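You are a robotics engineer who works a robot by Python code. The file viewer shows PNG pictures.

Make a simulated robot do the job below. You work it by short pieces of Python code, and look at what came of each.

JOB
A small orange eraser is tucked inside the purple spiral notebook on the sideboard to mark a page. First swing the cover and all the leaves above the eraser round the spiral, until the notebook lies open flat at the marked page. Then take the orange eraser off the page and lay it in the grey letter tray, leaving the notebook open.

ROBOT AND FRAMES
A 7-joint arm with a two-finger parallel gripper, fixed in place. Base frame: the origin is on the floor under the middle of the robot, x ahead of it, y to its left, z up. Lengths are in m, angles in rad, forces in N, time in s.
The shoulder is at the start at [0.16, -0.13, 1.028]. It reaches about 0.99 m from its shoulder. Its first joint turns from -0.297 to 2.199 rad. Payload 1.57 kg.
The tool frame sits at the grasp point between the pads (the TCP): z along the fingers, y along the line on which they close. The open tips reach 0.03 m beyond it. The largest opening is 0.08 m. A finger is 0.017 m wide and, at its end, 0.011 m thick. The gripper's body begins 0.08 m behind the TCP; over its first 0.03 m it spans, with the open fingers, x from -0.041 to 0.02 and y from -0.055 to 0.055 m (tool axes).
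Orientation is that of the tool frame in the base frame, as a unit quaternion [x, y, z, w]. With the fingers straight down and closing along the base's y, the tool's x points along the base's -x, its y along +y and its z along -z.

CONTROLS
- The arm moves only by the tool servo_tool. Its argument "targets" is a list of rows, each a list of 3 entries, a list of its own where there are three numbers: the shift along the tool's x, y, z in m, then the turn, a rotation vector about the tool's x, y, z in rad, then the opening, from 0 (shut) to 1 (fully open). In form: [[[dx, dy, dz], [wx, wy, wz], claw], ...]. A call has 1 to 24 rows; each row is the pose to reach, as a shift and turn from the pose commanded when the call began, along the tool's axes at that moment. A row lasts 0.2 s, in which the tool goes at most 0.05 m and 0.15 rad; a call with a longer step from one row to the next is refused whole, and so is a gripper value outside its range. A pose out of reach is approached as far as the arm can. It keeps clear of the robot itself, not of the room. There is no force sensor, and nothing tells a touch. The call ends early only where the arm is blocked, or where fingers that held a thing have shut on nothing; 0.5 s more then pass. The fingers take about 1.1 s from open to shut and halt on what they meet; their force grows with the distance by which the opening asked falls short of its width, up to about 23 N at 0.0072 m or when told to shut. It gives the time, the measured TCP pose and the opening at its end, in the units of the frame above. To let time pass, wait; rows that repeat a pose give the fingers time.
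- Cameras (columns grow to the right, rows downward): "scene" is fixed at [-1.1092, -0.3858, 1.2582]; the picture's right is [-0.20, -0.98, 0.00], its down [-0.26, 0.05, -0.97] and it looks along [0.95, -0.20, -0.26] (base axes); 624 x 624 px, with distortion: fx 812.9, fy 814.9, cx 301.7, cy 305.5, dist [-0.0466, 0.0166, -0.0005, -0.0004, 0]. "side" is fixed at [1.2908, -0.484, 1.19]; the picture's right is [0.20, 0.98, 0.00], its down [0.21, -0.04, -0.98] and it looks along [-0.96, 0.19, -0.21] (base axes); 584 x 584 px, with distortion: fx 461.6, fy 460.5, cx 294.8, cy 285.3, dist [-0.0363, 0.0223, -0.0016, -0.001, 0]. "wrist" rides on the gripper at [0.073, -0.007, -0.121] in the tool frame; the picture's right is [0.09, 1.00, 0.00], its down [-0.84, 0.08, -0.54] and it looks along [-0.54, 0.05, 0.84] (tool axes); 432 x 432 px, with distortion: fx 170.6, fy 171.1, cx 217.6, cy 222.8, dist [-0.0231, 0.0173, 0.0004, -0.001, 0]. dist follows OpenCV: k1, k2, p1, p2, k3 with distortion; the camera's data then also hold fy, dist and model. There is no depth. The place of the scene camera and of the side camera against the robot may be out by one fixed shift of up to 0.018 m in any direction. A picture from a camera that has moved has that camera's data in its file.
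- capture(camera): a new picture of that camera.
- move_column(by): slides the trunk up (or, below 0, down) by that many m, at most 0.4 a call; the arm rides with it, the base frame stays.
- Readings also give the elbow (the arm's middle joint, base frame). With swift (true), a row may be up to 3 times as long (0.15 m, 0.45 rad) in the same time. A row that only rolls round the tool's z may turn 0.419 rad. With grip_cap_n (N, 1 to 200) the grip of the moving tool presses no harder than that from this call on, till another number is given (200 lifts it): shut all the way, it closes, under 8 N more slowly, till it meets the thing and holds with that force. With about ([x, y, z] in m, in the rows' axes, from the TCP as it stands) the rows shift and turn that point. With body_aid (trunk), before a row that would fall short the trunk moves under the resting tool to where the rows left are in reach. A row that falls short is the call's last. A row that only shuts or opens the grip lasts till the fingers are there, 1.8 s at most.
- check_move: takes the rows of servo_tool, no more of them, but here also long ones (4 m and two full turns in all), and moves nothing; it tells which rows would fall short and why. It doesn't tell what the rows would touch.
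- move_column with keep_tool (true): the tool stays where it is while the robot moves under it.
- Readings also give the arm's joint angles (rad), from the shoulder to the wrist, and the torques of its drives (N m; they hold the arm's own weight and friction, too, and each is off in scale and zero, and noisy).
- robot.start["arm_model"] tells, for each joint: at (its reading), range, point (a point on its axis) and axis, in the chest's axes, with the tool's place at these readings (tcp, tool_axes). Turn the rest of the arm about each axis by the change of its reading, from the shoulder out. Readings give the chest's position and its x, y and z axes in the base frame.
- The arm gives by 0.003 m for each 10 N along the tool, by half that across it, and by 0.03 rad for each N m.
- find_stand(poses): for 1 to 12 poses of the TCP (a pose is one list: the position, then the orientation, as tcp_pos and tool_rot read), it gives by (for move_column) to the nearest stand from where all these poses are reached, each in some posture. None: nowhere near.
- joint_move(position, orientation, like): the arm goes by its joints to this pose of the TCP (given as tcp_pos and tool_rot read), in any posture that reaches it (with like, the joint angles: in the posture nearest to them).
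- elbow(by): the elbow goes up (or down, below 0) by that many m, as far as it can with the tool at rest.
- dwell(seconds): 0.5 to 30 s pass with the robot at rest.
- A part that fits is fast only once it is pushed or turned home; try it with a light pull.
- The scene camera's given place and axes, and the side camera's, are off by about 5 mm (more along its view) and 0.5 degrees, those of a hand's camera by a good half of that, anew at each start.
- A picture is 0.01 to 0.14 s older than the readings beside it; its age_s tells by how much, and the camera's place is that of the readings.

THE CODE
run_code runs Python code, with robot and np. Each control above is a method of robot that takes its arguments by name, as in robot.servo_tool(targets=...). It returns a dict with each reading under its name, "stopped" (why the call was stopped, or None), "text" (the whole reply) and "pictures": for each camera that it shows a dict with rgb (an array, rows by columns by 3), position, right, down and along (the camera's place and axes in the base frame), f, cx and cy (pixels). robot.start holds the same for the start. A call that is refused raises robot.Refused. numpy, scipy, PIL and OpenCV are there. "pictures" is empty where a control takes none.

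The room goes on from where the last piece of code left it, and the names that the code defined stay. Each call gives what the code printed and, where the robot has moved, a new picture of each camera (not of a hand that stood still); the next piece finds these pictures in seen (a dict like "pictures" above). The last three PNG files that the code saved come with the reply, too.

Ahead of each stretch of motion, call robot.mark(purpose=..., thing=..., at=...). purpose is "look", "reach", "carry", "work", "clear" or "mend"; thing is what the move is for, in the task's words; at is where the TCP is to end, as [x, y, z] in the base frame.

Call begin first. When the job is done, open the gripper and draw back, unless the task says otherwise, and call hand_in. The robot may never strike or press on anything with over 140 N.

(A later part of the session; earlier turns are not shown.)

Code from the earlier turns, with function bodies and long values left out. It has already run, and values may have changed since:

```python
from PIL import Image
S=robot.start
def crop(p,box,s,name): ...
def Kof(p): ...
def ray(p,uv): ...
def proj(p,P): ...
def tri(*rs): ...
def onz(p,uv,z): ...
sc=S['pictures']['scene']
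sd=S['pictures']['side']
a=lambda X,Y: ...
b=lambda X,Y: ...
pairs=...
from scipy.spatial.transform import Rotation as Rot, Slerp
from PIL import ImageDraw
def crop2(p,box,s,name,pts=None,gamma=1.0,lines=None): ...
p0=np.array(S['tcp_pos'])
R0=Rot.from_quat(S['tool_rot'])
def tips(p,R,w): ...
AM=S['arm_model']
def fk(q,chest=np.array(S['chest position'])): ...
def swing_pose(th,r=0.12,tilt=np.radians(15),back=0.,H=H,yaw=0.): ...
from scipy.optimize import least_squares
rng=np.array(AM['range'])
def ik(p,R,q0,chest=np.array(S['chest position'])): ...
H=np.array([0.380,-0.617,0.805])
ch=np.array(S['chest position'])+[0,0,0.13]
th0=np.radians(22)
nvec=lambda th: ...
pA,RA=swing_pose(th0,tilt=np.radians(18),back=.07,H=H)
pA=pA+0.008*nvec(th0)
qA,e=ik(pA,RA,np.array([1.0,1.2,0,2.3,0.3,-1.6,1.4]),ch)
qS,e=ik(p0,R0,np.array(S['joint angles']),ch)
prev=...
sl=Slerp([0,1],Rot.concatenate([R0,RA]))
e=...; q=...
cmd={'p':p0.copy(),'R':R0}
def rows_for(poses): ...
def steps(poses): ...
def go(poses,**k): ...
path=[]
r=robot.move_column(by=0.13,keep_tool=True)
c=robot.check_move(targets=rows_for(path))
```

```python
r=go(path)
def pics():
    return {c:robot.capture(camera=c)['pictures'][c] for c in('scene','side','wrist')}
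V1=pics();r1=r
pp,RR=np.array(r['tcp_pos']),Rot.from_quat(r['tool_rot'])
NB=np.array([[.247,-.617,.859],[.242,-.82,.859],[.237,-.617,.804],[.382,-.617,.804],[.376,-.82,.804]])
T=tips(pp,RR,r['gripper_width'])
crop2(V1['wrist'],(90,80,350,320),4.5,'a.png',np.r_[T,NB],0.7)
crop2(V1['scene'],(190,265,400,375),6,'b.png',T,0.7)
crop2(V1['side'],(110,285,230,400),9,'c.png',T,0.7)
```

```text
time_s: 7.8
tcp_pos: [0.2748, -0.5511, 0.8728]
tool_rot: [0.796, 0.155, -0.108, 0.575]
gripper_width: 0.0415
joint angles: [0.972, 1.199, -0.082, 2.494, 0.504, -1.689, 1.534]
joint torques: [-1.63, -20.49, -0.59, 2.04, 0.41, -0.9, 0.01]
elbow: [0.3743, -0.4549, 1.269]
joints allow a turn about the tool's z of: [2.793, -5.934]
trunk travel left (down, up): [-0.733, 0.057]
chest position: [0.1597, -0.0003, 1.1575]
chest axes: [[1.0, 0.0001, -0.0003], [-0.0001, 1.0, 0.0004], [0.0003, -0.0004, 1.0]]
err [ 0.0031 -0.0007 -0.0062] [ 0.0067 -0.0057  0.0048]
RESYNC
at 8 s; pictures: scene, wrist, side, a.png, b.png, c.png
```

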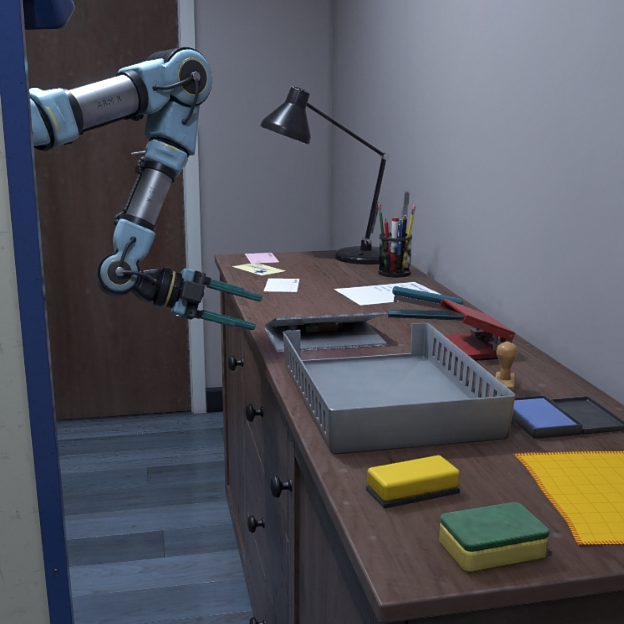

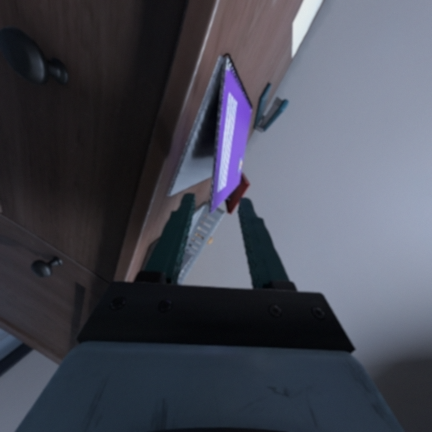

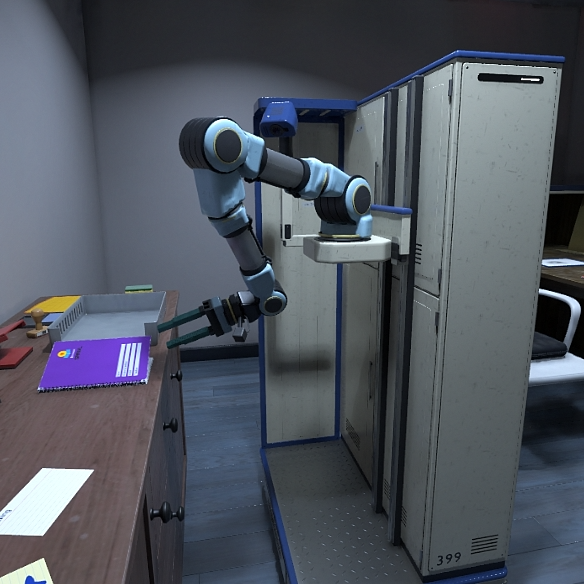

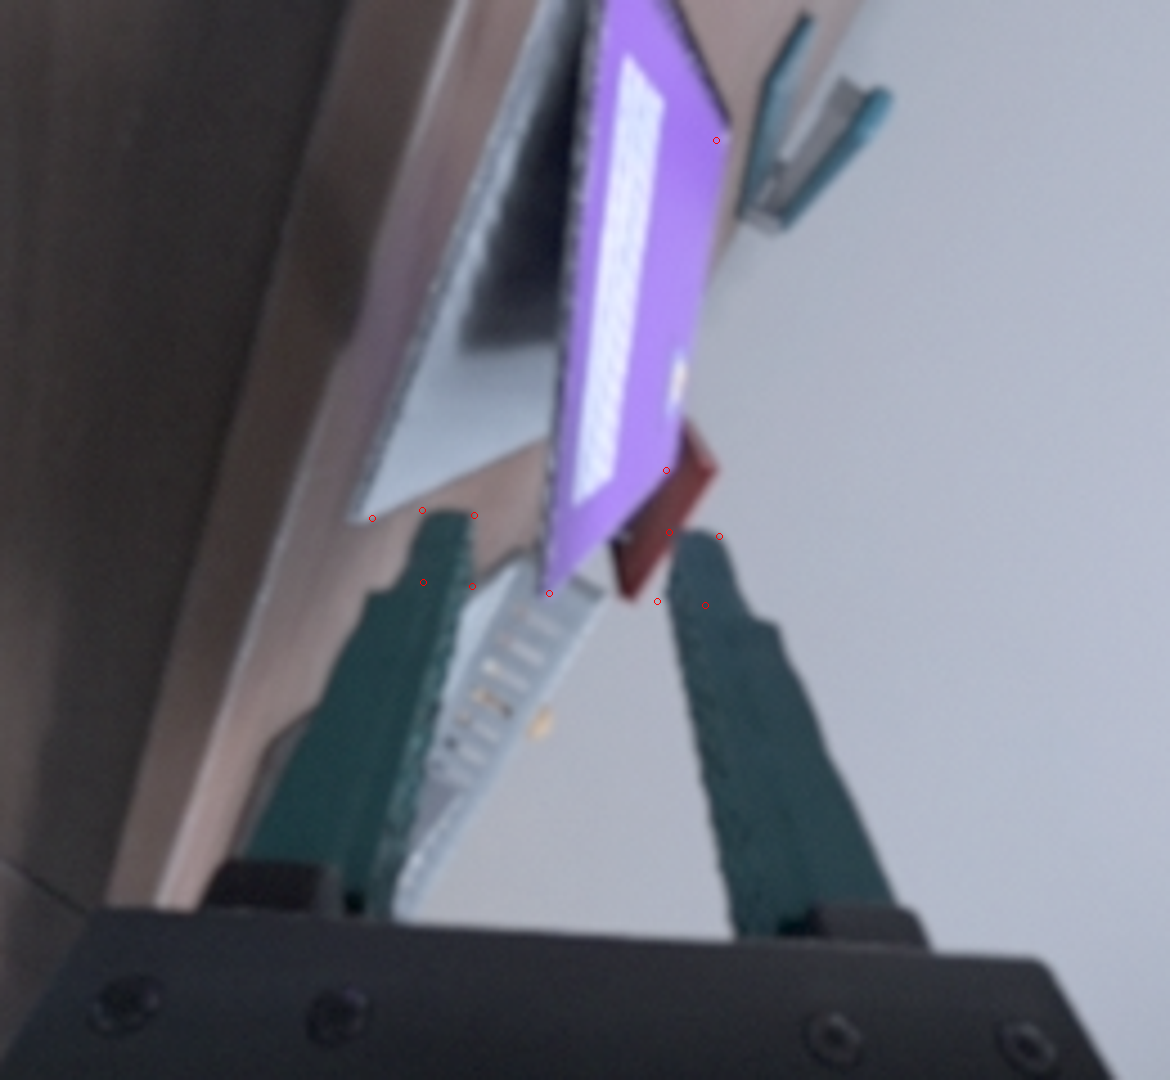

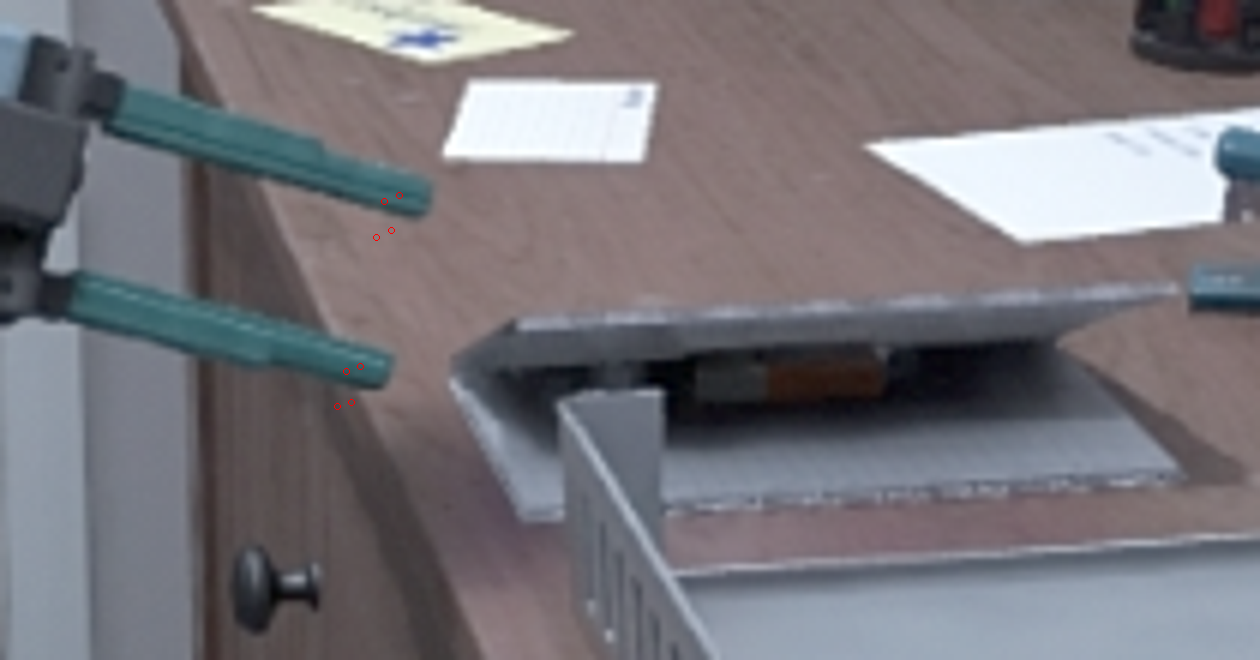

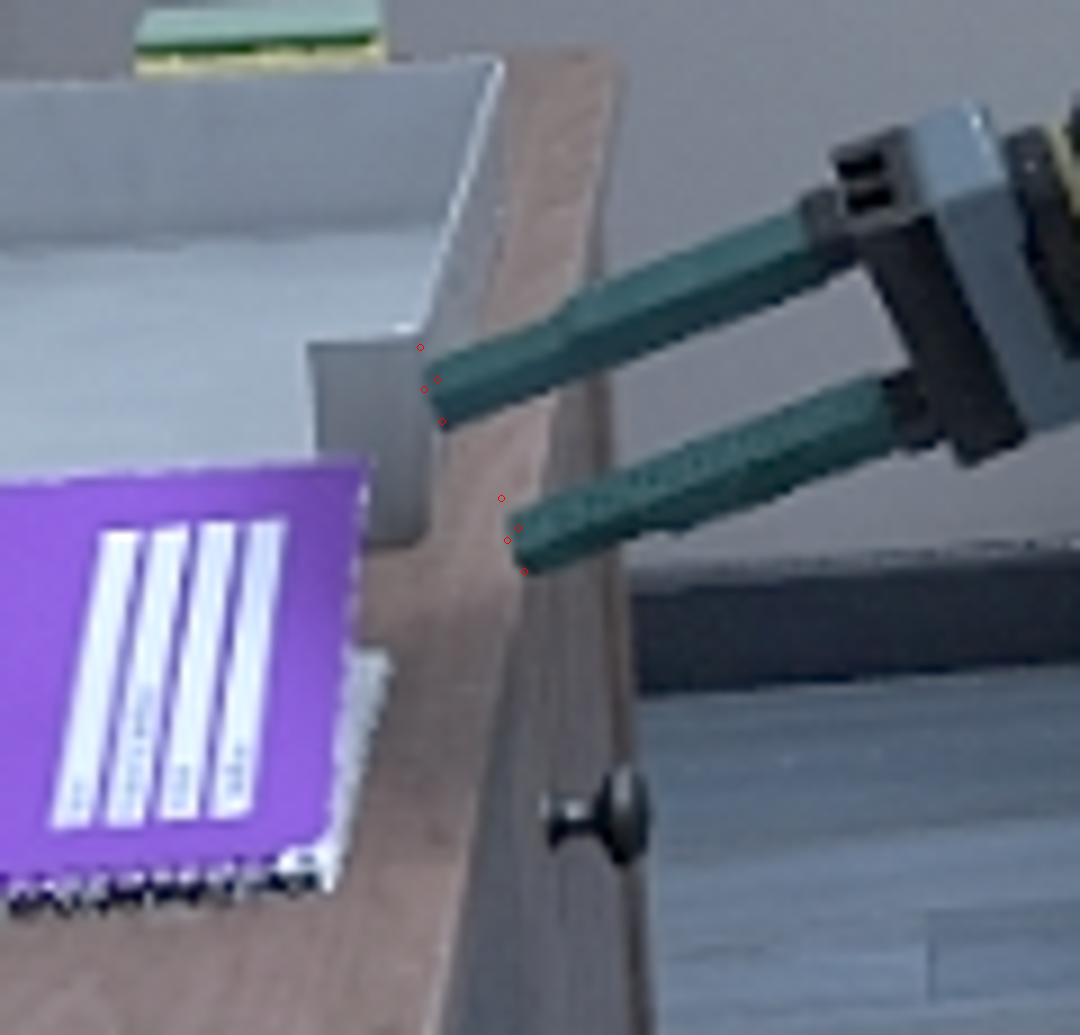

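```python
def fix(V):
    V=dict(V)
    V['scene']=dict(V['scene'],cx=301.7+6.5,cy=305.5-3.2)
    V['side']=dict(V['side'],cx=294.8+.4,cy=285.3+.5)
    return V
F1=fix(V1)
w=lambda X,Y:(90+(X+.5)/4.5-.5,80+(Y+.5)/4.5-.5)
wp={'cover+y':w(541,597),'cover-y':w(676,468),'low+y':w(355,523),'sp-y':w(730,128),'sp+y':(226,56)}
for k,(u,v) in pairs.items():
    X,res=tri(ray(F1['scene'],u),ray(F1['side'],v));print(k,X,res[0])
    if k in wp:
        X,res=tri(ray(F1['scene'],u),ray(F1['side'],v),ray(F1['wrist'],wp[k]));print('    3cam',X,res[2])
crop2(V1['wrist'],(185,35,275,125),12,'a.png',NB,0.7)
crop2(V1['wrist'],(155,130,255,220),12,'b.png',NB,0.7)
print(robot.capture(camera='wrist')['text'])
```

```text
cover+y [ 0.2483 -0.6079  0.8569] [ 0.  0. -0.]
    3cam [ 0.249  -0.608   0.8575] [-0.0001  0.0002 -0.0011]
cover-y [ 0.2496 -0.8112  0.857 ] [-0.     -0.0008  0.0008]
    3cam [ 0.2482 -0.8111  0.859 ] [ 0.0005  0.     -0.0037]
low+y [ 0.2381 -0.6078  0.8019] [-0.     -0.0003  0.0001]
    3cam [ 0.2378 -0.6079  0.8024] [ 0.0001  0.0003 -0.001 ]
sp+y [ 0.3807 -0.6081  0.8013] [ 0.      0.0001 -0.    ]
    3cam [ 0.3824 -0.6086  0.8029] [-0.0003  0.0011 -0.0028]
sp-y [ 0.3792 -0.8113  0.8019] [-0.     -0.0006  0.0005]
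    3cam [ 0.381  -0.8114  0.8042] [-0.0006  0.0007 -0.0041]
trayf+y [ 0.1484 -0.6044  0.8623] [-0.     -0.0003  0.0001]
trayf-y [ 0.1534 -0.8529  0.8613] [ 0.      0.0005 -0.0006]
trayfi+ [ 0.1542 -0.6329  0.8623] [-0.     -0.0001  0.    ]
trayfi- [ 0.1567 -0.8269  0.8611] [ 0.      0.0002 -0.0002]
trayr+y [-0.1874 -0.6059  0.8624] [-0.     -0.0005  0.0002]
trayr-y [-0.1885 -0.8531  0.8617] [-0.     -0.0006  0.0007]
corner [-0.4994 -0.5806  0.7976] [-0.     -0.0011  0.0004]
taken
at 8 s; pictures: a.png, b.png
```

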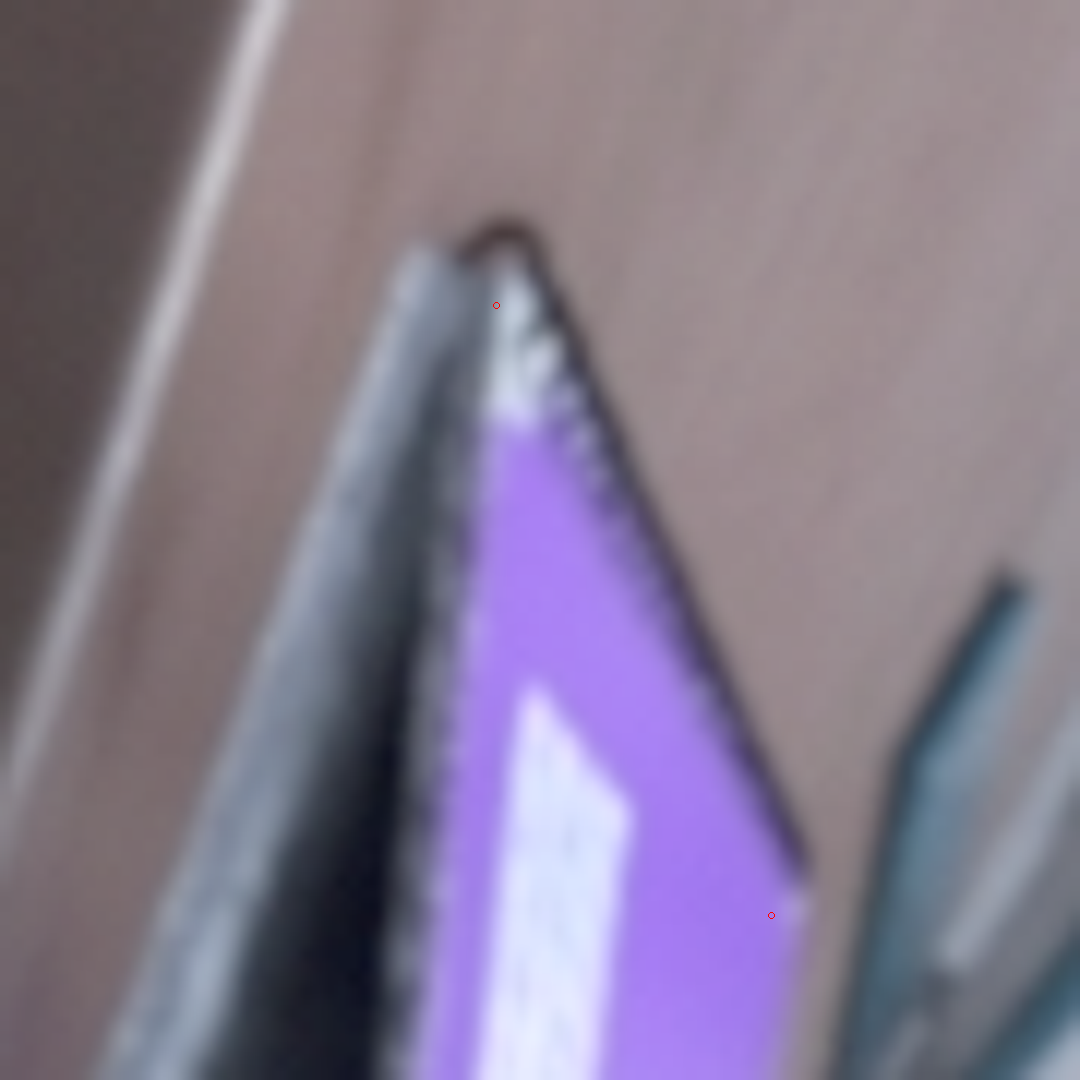

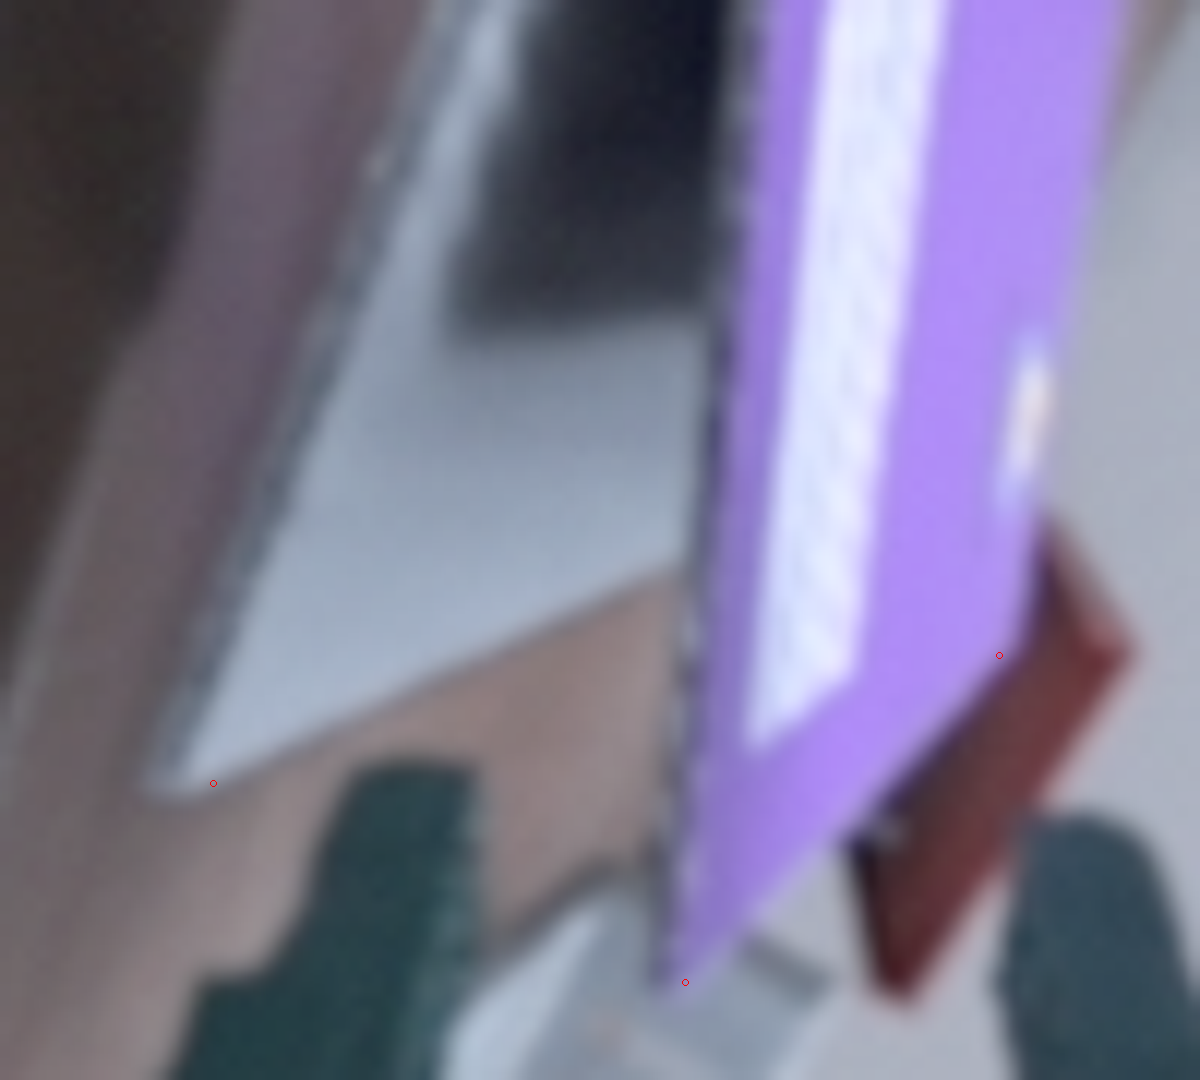

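```python
camoff=R0.inv().apply(S['pictures']['wrist']['position']-p0)
print('cam from reading',pp+RR.apply(camoff),'picture',V1['wrist']['position'],seen['wrist']['position'])
H=np.array([0.381,-0.608,0.8035]);th0=np.radians(22.2);rr=0.118
pB,RB=swing_pose(th0,r=rr,tilt=np.radians(13),H=H);pB=pB+0.007*nvec(th0)+[0,-0.002,0]
def line(pa,Ra,wa,pb,Rb,wb,ss):
    sl=Slerp([0,1],Rot.concatenate([Ra,Rb]))
    return [(pa+(pb-pa)*s,sl(s),wa+(wb-wa)*s) for s in ss]
path=line(cmd['p'],cmd['R'],.04,pB,RB,.04,[.25,.55,.85,1])
c=robot.check_move(targets=rows_for(path));print(c['text'],pB)
robot.mark(purpose='reach',thing='cover and leaves above the eraser',at=[float(v) for v in pB])
r=go(path)
V2=fix(pics())
crop2(V2['wrist'],(120,0,330,300),4,'a.png',None,0.7)
crop2(V2['scene'],(210,275,400,375),6,'b.png',None,0.7)
```

```text
cam from reading [ 0.3372 -0.4258  0.8808] picture [ 0.3417 -0.4258  0.8799] [ 0.3417 -0.4258  0.8799]
every row is in reach [ 0.2744 -0.61    0.8546]
time_s: 9.4
tcp_pos: [0.2725, -0.6066, 0.8565]
tool_rot: [0.767, 0.15, -0.123, 0.612]
gripper_width: 0.0415
joint angles: [1.002, 1.26, -0.134, 2.321, 0.485, -1.67, 1.499]
joint torques: [-0.74, -22.82, -1.2, 1.8, 0.31, -0.94, 0.07]
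elbow: [0.3676, -0.4635, 1.2491]
joints allow a turn about the tool's z of: [2.793, -3.84]
trunk travel left (down, up): [-0.733, 0.057]
chest position: [0.1597, -0.0004, 1.1575]
chest axes: [[1.0, 0.0, -0.0004], [0.0, 1.0, 0.0004], [0.0004, -0.0004, 1.0]]
err [-0.0019  0.0034  0.0019] [-0.004   0.0039 -0.0043]
RESYNC
at 9 s; pictures: scene, wrist, side, a.png, b.png
```

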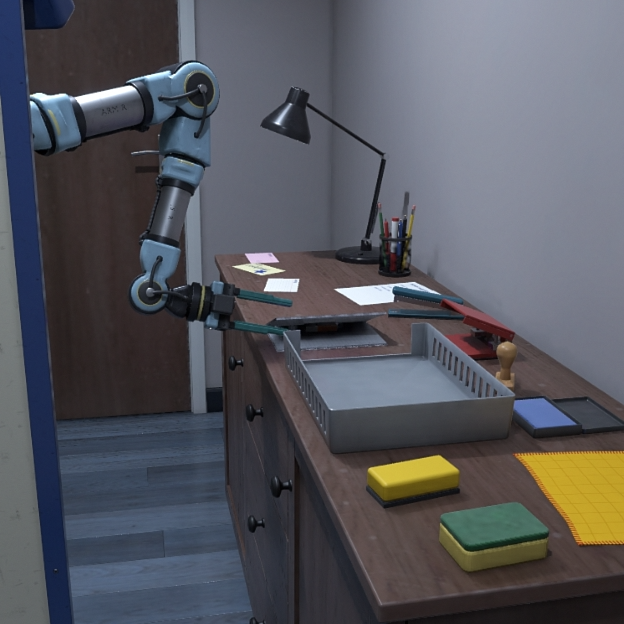

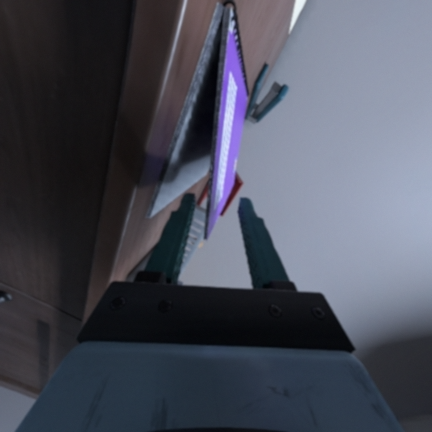

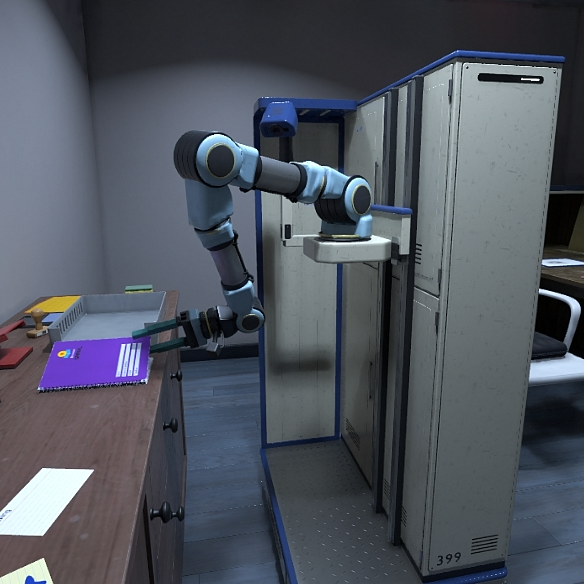

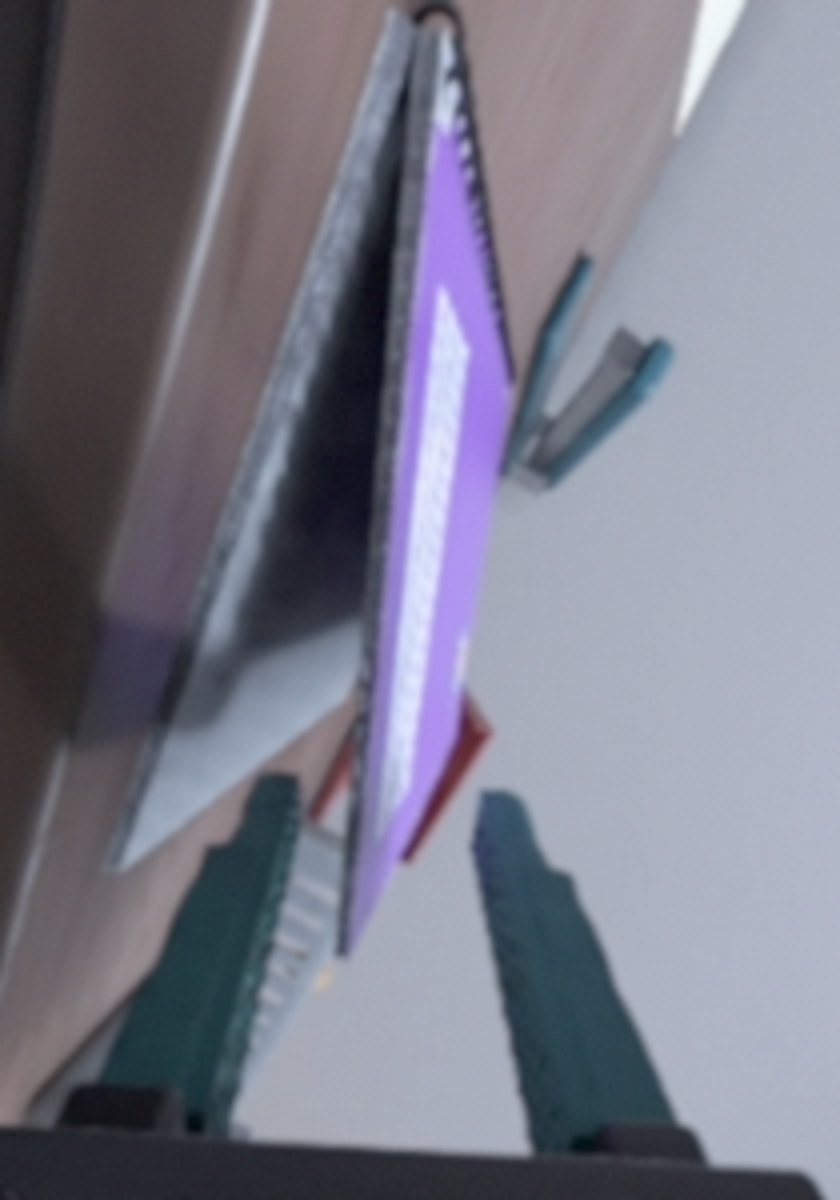

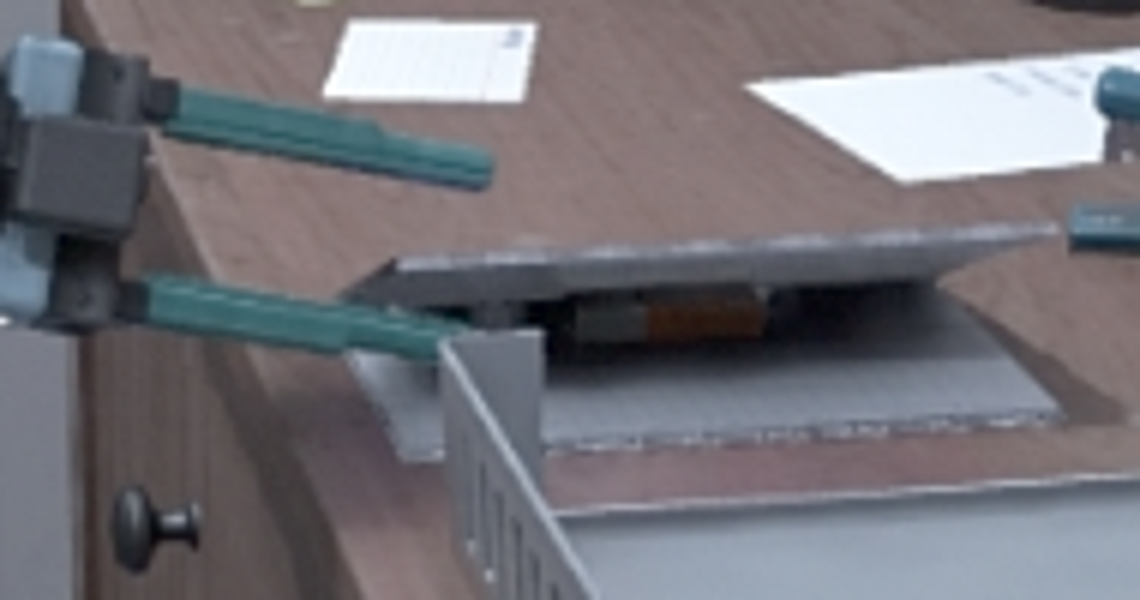

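```python
def camR(p): return Rot.from_matrix(np.c_[p['right'],p['down'],p['along']])
Rtc=R0.inv()*camR(S['pictures']['wrist'])
def pose_from(p):
    R=camR(p)*Rtc.inv();return p['position']-R.apply(camoff),R
print(camoff)
for V,rd,tg in((V1,r1,(pA,RA)),(V2,r,(pB,RB))):
    P,R=pose_from(V['wrist']);Pf,Rf,_=fk(rd['joint angles'],np.array(rd['chest position']))
    print('pic',P,(R*tg[1].inv()).as_rotvec(),'read',rd['tcp_pos'],'fk',Pf,(Rf*tg[1].inv()).as_rotvec(),'tgt',tg[0])
w2=lambda X,Y:(120+(X+.5)/4-.5,(Y+.5)/4-.5)
wa=lambda X,Y:(185+(X+.5)/12-.5,35+(Y+.5)/12-.5)
def ony(p,uv,y):
    o,d=ray(p,uv);return o+d*(y-o[1])/d[1]
for k,u1,u2 in(('cover',w(541,597),w2(343,958)),('low',w(355,523),w2(115,872)),('ringtop',wa(505,228),w2(436,8)),('lowsp',wa(420,245),w2(398,12))):
    print(k,tri(ray(V1['wrist'],u1),ray(V2['wrist'],u2))[0],ony(V2['wrist'],u2,-.608))
print(ony(V2['wrist'],w2(428,30),-.608),ony(V2['wrist'],w2(385,400),-.608),ony(V2['wrist'],w2(402,400),-.608))
```

```text
[ 0.0705 -0.0062 -0.121 ]
pic [ 0.2795 -0.5512  0.8716] [ 0.0089 -0.0062  0.0062] read [0.2748, -0.5511, 0.8728] fk [ 0.2741 -0.5515  0.8727] [ 0.0081 -0.0049  0.0058] tgt [ 0.2717 -0.5504  0.879 ]
pic [ 0.2754 -0.6057  0.855 ] [-0.0044  0.0053 -0.0031] read [0.2725, -0.6066, 0.8565] fk [ 0.2708 -0.6078  0.8569] [-0.0035  0.0051 -0.0048] tgt [ 0.2744 -0.61    0.8546]
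cover [ 0.2493 -0.6061  0.858 ] [ 0.2469 -0.608   0.8573]
low [ 0.2402 -0.6031  0.8045] [ 0.2358 -0.608   0.8018]
ringtop [ 0.3894 -0.6306  0.7964] [ 0.382  -0.608   0.8039]
lowsp [ 0.3835 -0.6199  0.7952] [ 0.3798 -0.608   0.7995]
[ 0.3801 -0.608   0.8038] [ 0.3439 -0.608   0.8166] [ 0.3451 -0.608   0.8191]
at 9 s; pictures: none, as the robot has not moved
```

```python
camoff=np.array([0.073,-0.007,-0.121])
H=np.array([0.380,-0.608,0.8035])
def cage(thd):
    th=np.radians(thd)
    t=np.radians(np.interp(thd,[17,60,90,163],[13,13,17,35]))
    wv=np.interp(thd,[17,40,105,150],[.04,.02,.02,.042])
    sg=np.interp(thd,[70,110],[1,-1])
    C,R=swing_pose(th,r=rr,tilt=t,H=H)
    if thd<30: R=swing_pose(np.radians(np.interp(thd,[17,30],[22.2,30])),tilt=t)[1]
    return C+sg*(wv/2-.0015)*R.apply([0,1,0]),R,wv
st=np.r_[3.5,5,6,np.full(17,7.),6,4.5,3,1.5];ths=17+np.cumsum(st)*(163-17)/st.sum()
path=[cage(t) for t in ths]
q=np.array(r['joint angles'])
for t,(P,R,wv) in zip(ths,path):
    q,e=ik(P,R,q,ch);print(round(t,1),P,round(wv,3),round(tips(P,R,wv)[:,2].min(),4),q)
print(steps(path))
c=robot.check_move(targets=rows_for(path));print(c['text'])
if 'every row is in reach' in c['text'] and steps(path)[1]<.15:
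    robot.mark(purpose='work',thing='cover and leaves above the eraser, round the spiral',at=[float(v) for v in path[-1][0]])
    r=go(path)
    V3=fix(pics())
    T=tips(np.array(r['tcp_pos']),Rot.from_quat(r['tool_rot']),r['gripper_width'])
    crop2(V3['wrist'],(100,0,330,300),4,'a.png',None,0.7)
    crop2(V3['scene'],(210,260,410,370),6,'b.png',T,0.8)
    crop2(V3['side'],(0,320,200,440),6,'c.png',T,0.8)
```

```text
20.4 [ 0.2764 -0.6115  0.8598] 0.037 0.8235 [ 1.023   1.2445 -0.1158  2.3169  0.4675 -1.664   1.4376]
25.4 [ 0.2802 -0.611   0.8669] 0.033 0.8327 [ 1.0301  1.222  -0.0998  2.3284  0.4685 -1.6622  1.367 ]
31.3 [ 0.2855 -0.6104  0.875 ] 0.028 0.8433 [ 1.0266  1.1968 -0.0885  2.3399  0.4767 -1.6537  1.2826]
38.1 [ 0.2929 -0.6096  0.8835] 0.022 0.8549 [ 1.0058  1.1704 -0.0869  2.3496  0.495  -1.6351  1.1584]
45.0 [ 0.3026 -0.6094  0.8928] 0.02 0.8658 [ 0.9824  1.1403 -0.0827  2.3561  0.5174 -1.6113  1.0291]
51.9 [ 0.3139 -0.6092  0.9015] 0.02 0.8756 [ 0.9569  1.1112 -0.0771  2.3578  0.5434 -1.5847  0.8967]
58.8 [ 0.3261 -0.609   0.9087] 0.02 0.8843 [ 0.93    1.0861 -0.0711  2.3543  0.5719 -1.5575  0.7628]
65.7 [ 0.3391 -0.6088  0.9144] 0.02 0.8914 [ 0.9042  1.0569 -0.0646  2.3486  0.5978 -1.5137  0.6236]
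72.5 [ 0.3517 -0.6086  0.9182] 0.02 0.8967 [ 0.8795  1.0323 -0.0594  2.3395  0.6227 -1.4686  0.4846]
79.4 [ 0.3628 -0.6082  0.9203] 0.02 0.9005 [ 0.8572  1.0139 -0.0565  2.3287  0.645  -1.4273  0.3484]
86.3 [ 0.374  -0.608   0.9214] 0.02 0.9034 [ 0.8353  0.999  -0.0542  2.3147  0.6677 -1.3868  0.2117]
93.2 [ 0.3852 -0.608   0.9214] 0.02 0.903 [ 0.8156  0.984  -0.052   2.2986  0.689  -1.3392  0.0724]
100.1 [ 0.3964 -0.6082  0.9204] 0.02 0.899 [ 0.7985  0.9684 -0.05    2.2803  0.709  -1.2833 -0.0698]
107.0 [ 0.4071 -0.6088  0.9184] 0.021 0.8942 [ 0.783   0.9568 -0.0492  2.2596  0.7284 -1.2287 -0.2114]
113.8 [ 0.4179 -0.6097  0.9154] 0.024 0.8879 [ 0.7685  0.9495 -0.0491  2.2354  0.7485 -1.1751 -0.3534]
120.7 [ 0.4297 -0.6106  0.9107] 0.028 0.88 [ 0.7536  0.9482 -0.0489  2.2059  0.7715 -1.1226 -0.4964]
127.6 [ 0.4409 -0.6118  0.9047] 0.031 0.8708 [ 0.7404  0.9514 -0.0495  2.1744  0.7937 -1.0722 -0.6384]
134.5 [ 0.4515 -0.6132  0.8974] 0.034 0.8605 [ 0.729   0.9589 -0.0508  2.1413  0.8149 -1.0237 -0.7794]
141.4 [ 0.4613 -0.6147  0.889 ] 0.038 0.8492 [ 0.7196  0.9701 -0.0526  2.1071  0.8347 -0.9773 -0.9191]
148.3 [ 0.4703 -0.6164  0.8794] 0.041 0.8371 [ 0.7121  0.9847 -0.0548  2.0722  0.853  -0.9326 -1.0574]
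154.2 [ 0.4777 -0.6175  0.8697] 0.042 0.8261 [ 0.7082  1.0012 -0.0542  2.0412  0.8683 -0.898  -1.1757]
158.6 [ 0.4827 -0.6181  0.8617] 0.042 0.8176 [ 0.7089  1.0153 -0.0503  2.0181  0.8788 -0.8756 -1.2654]
161.5 [ 0.4857 -0.6185  0.8561] 0.042 0.8119 [ 0.7131  1.025  -0.0439  2.0031  0.8851 -0.8636 -1.3272]
163.0 [ 0.4871 -0.6187  0.8533] 0.042 0.809 [ 0.7199  1.0298 -0.0355  1.9956  0.888  -0.861  -1.3614]
(np.float64(0.014214844299388369), 0.12370962037288294)
every row is in reach
time_s: 14.7
tcp_pos: [0.4871, -0.6218, 0.8548]
tool_rot: [0.132, 0.877, -0.457, 0.069]
gripper_width: 0.0414
joint angles: [0.218, 1.189, -0.642, 1.995, 0.679, -0.469, -0.744]
joint torques: [-0.6, -23.73, -4.62, -1.84, 0.27, -0.78, 0.02]
elbow: [0.532, -0.2353, 1.2787]
joints allow a turn about the tool's z of: [5.585, -4.189]
trunk travel left (down, up): [-0.733, 0.057]
chest position: [0.16, -0.0001, 1.1574]
chest axes: [[1.0, 0.0, -0.0006], [0.0, 1.0, 0.0002], [0.0006, -0.0002, 1.0]]
err [-0.     -0.0031  0.0015] [-0.0009 -0.0021 -0.001 ]
at 15 s; pictures: scene, wrist, side, a.png, b.png, c.png
```

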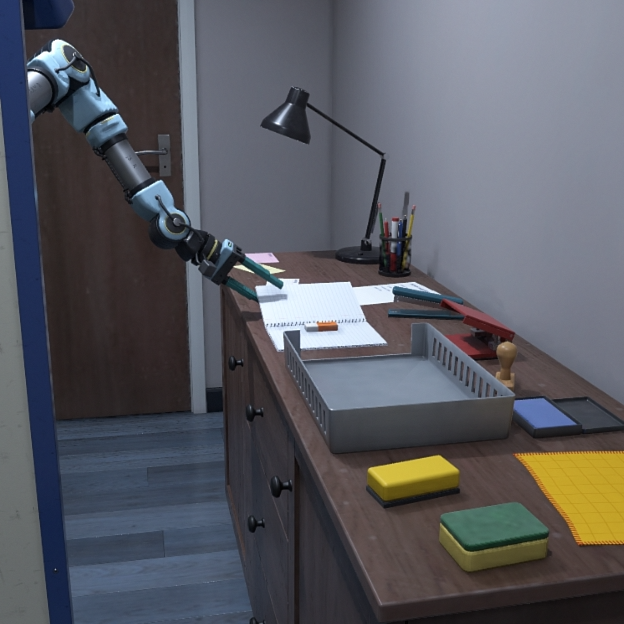

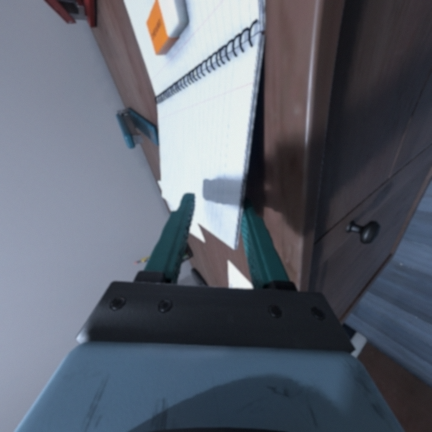

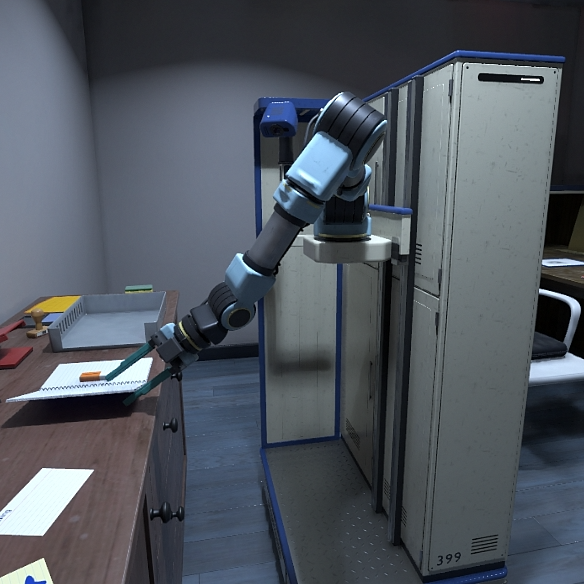

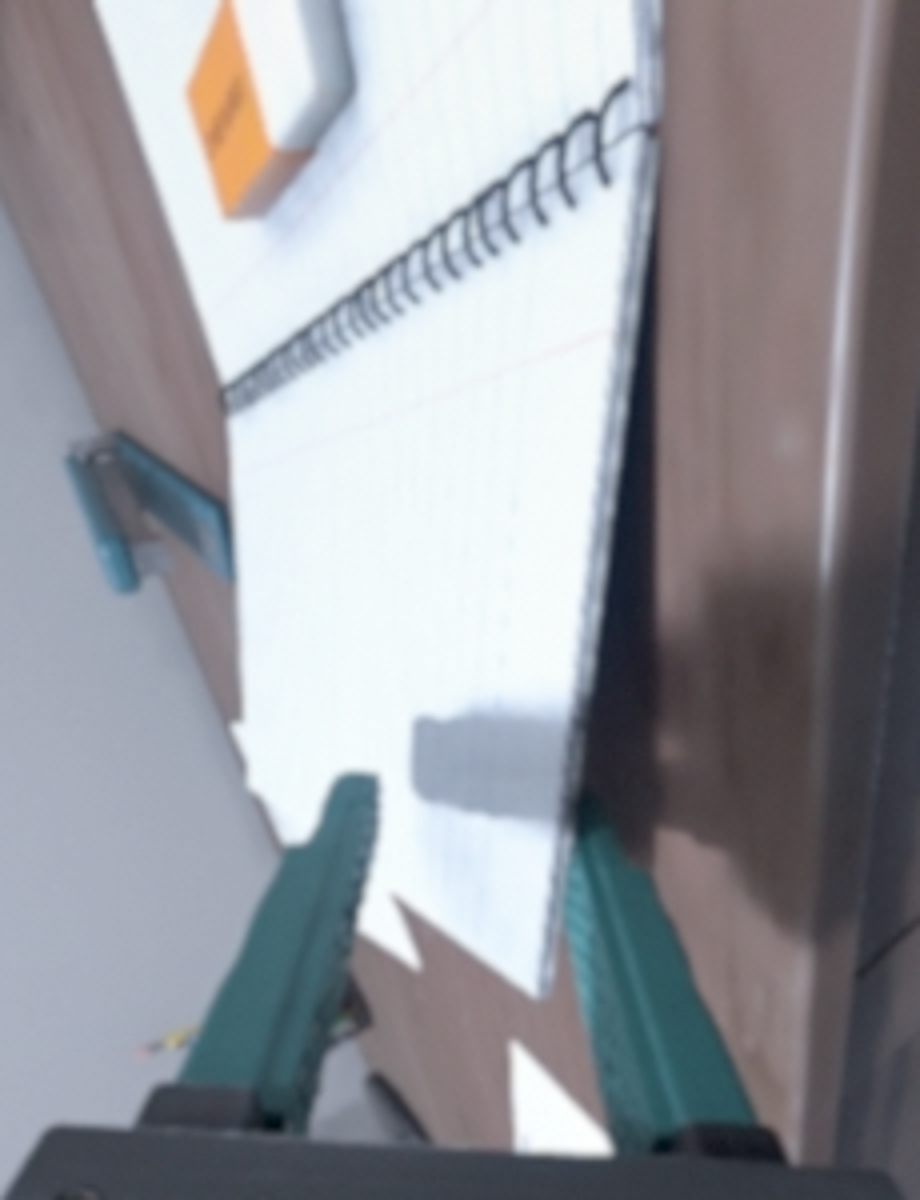

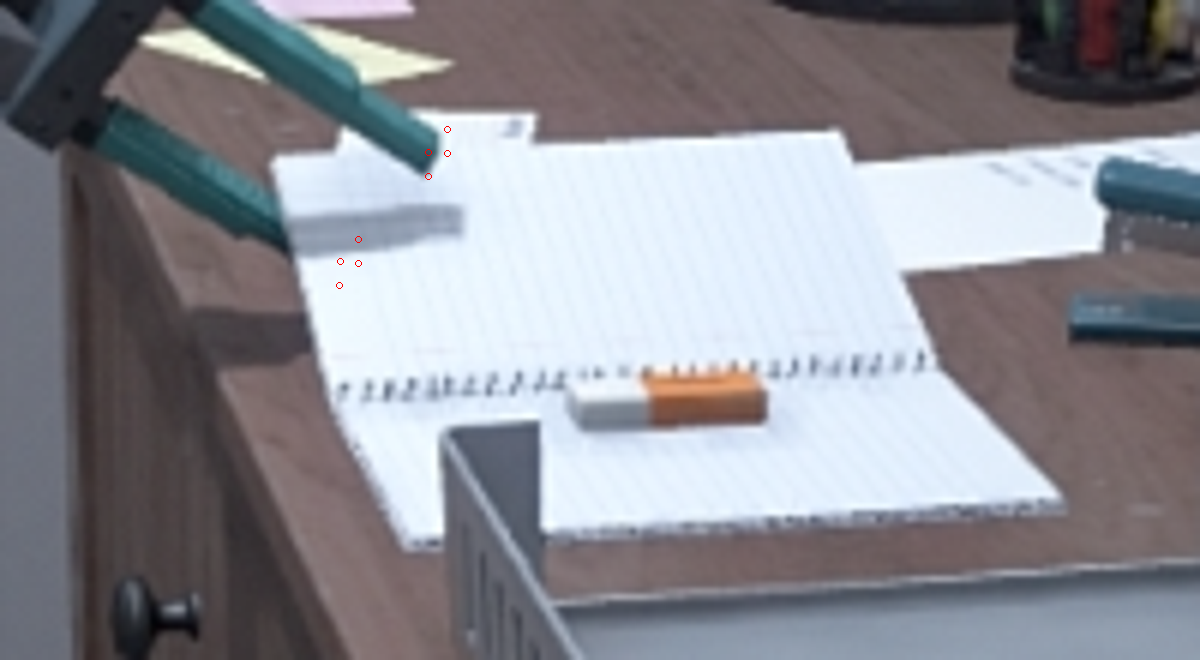

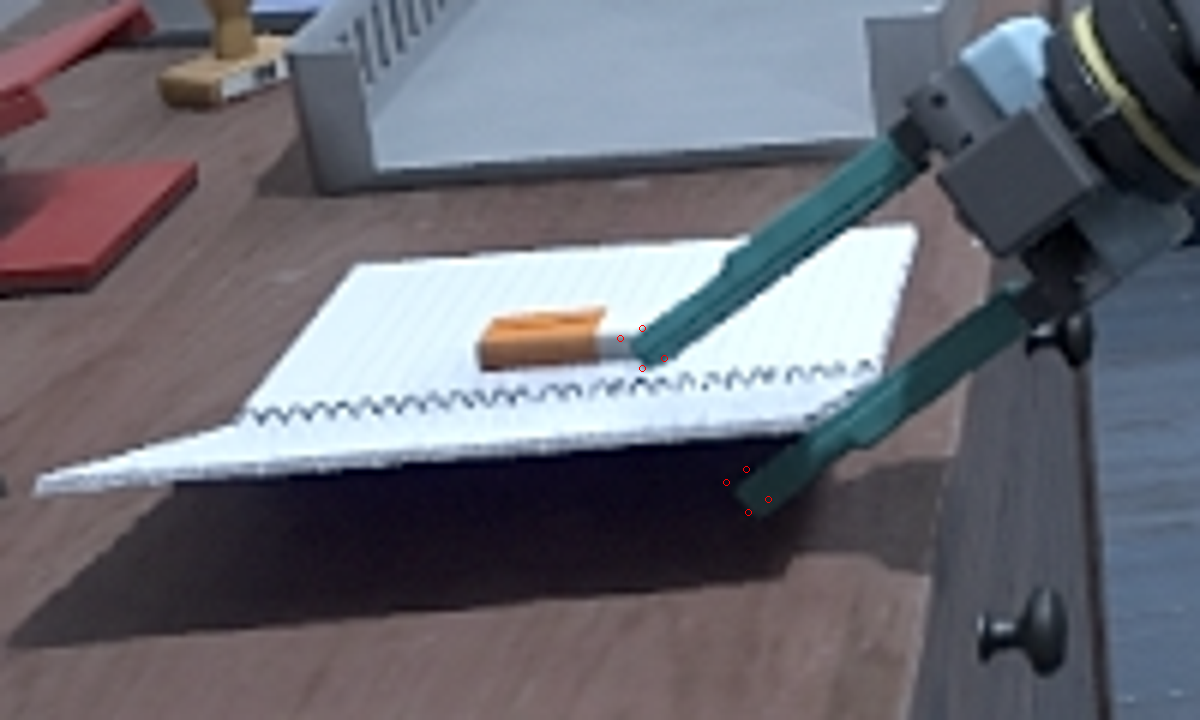

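```python
pC,RC,wC=path[-1]
tipl=np.array([0,wC/2+.011,.03])
tip0=pC+RC.apply(tipl)
path=[]
for dy,dz,dt in[(.004,-.002,1),(.011,-.004,3),(.019,-.004,5),(.028,-.004,7),(.037,-.003,9),(.044,.001,11)]:
    R=Rot.from_rotvec([np.radians(dt),0,0])*RC
    path.append((tip0+[0,dy,dz]-R.apply(tipl),R,wC));print(tips(*path[-1])[:,2].min())
robot.mark(purpose='clear',thing='opened cover and leaves',at=[float(v) for v in path[-1][0]])
r=go(path)
V4=fix(pics())
crop2(V4['wrist'],(100,0,330,300),4,'a.png',None,1)
crop2(V4['scene'],(210,260,410,370),6,'b.png',None,1)
crop2(V4['side'],(0,320,200,440),6,'c.png',None,1)
```

```text
0.8069900443578633
0.8050422482164606
0.8050968380014327
0.8051537472035354
0.8062129064876721
0.8102742437773678
time_s: 16.4
tcp_pos: [0.4869, -0.5833, 0.8567]
tool_rot: [0.137, 0.917, -0.37, 0.055]
gripper_width: 0.0414
joint angles: [0.262, 1.056, -0.574, 2.049, 0.576, -0.326, -0.757]
joint torques: [-0.95, -23.11, -3.33, -2.37, -0.1, -0.76, 0.1]
elbow: [0.5087, -0.2466, 1.328]
joints allow a turn about the tool's z of: [5.585, -4.538]
trunk travel left (down, up): [-0.733, 0.057]
chest position: [0.1599, -0.0001, 1.1574]
chest axes: [[1.0, 0.0, -0.0005], [0.0, 1.0, 0.0002], [0.0005, -0.0002, 1.0]]
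err [-0.0002 -0.0004  0.0019] [ 0.001   0.0006 -0.0001]
at 16 s; pictures: scene, wrist, side, a.png, b.png, c.png
```

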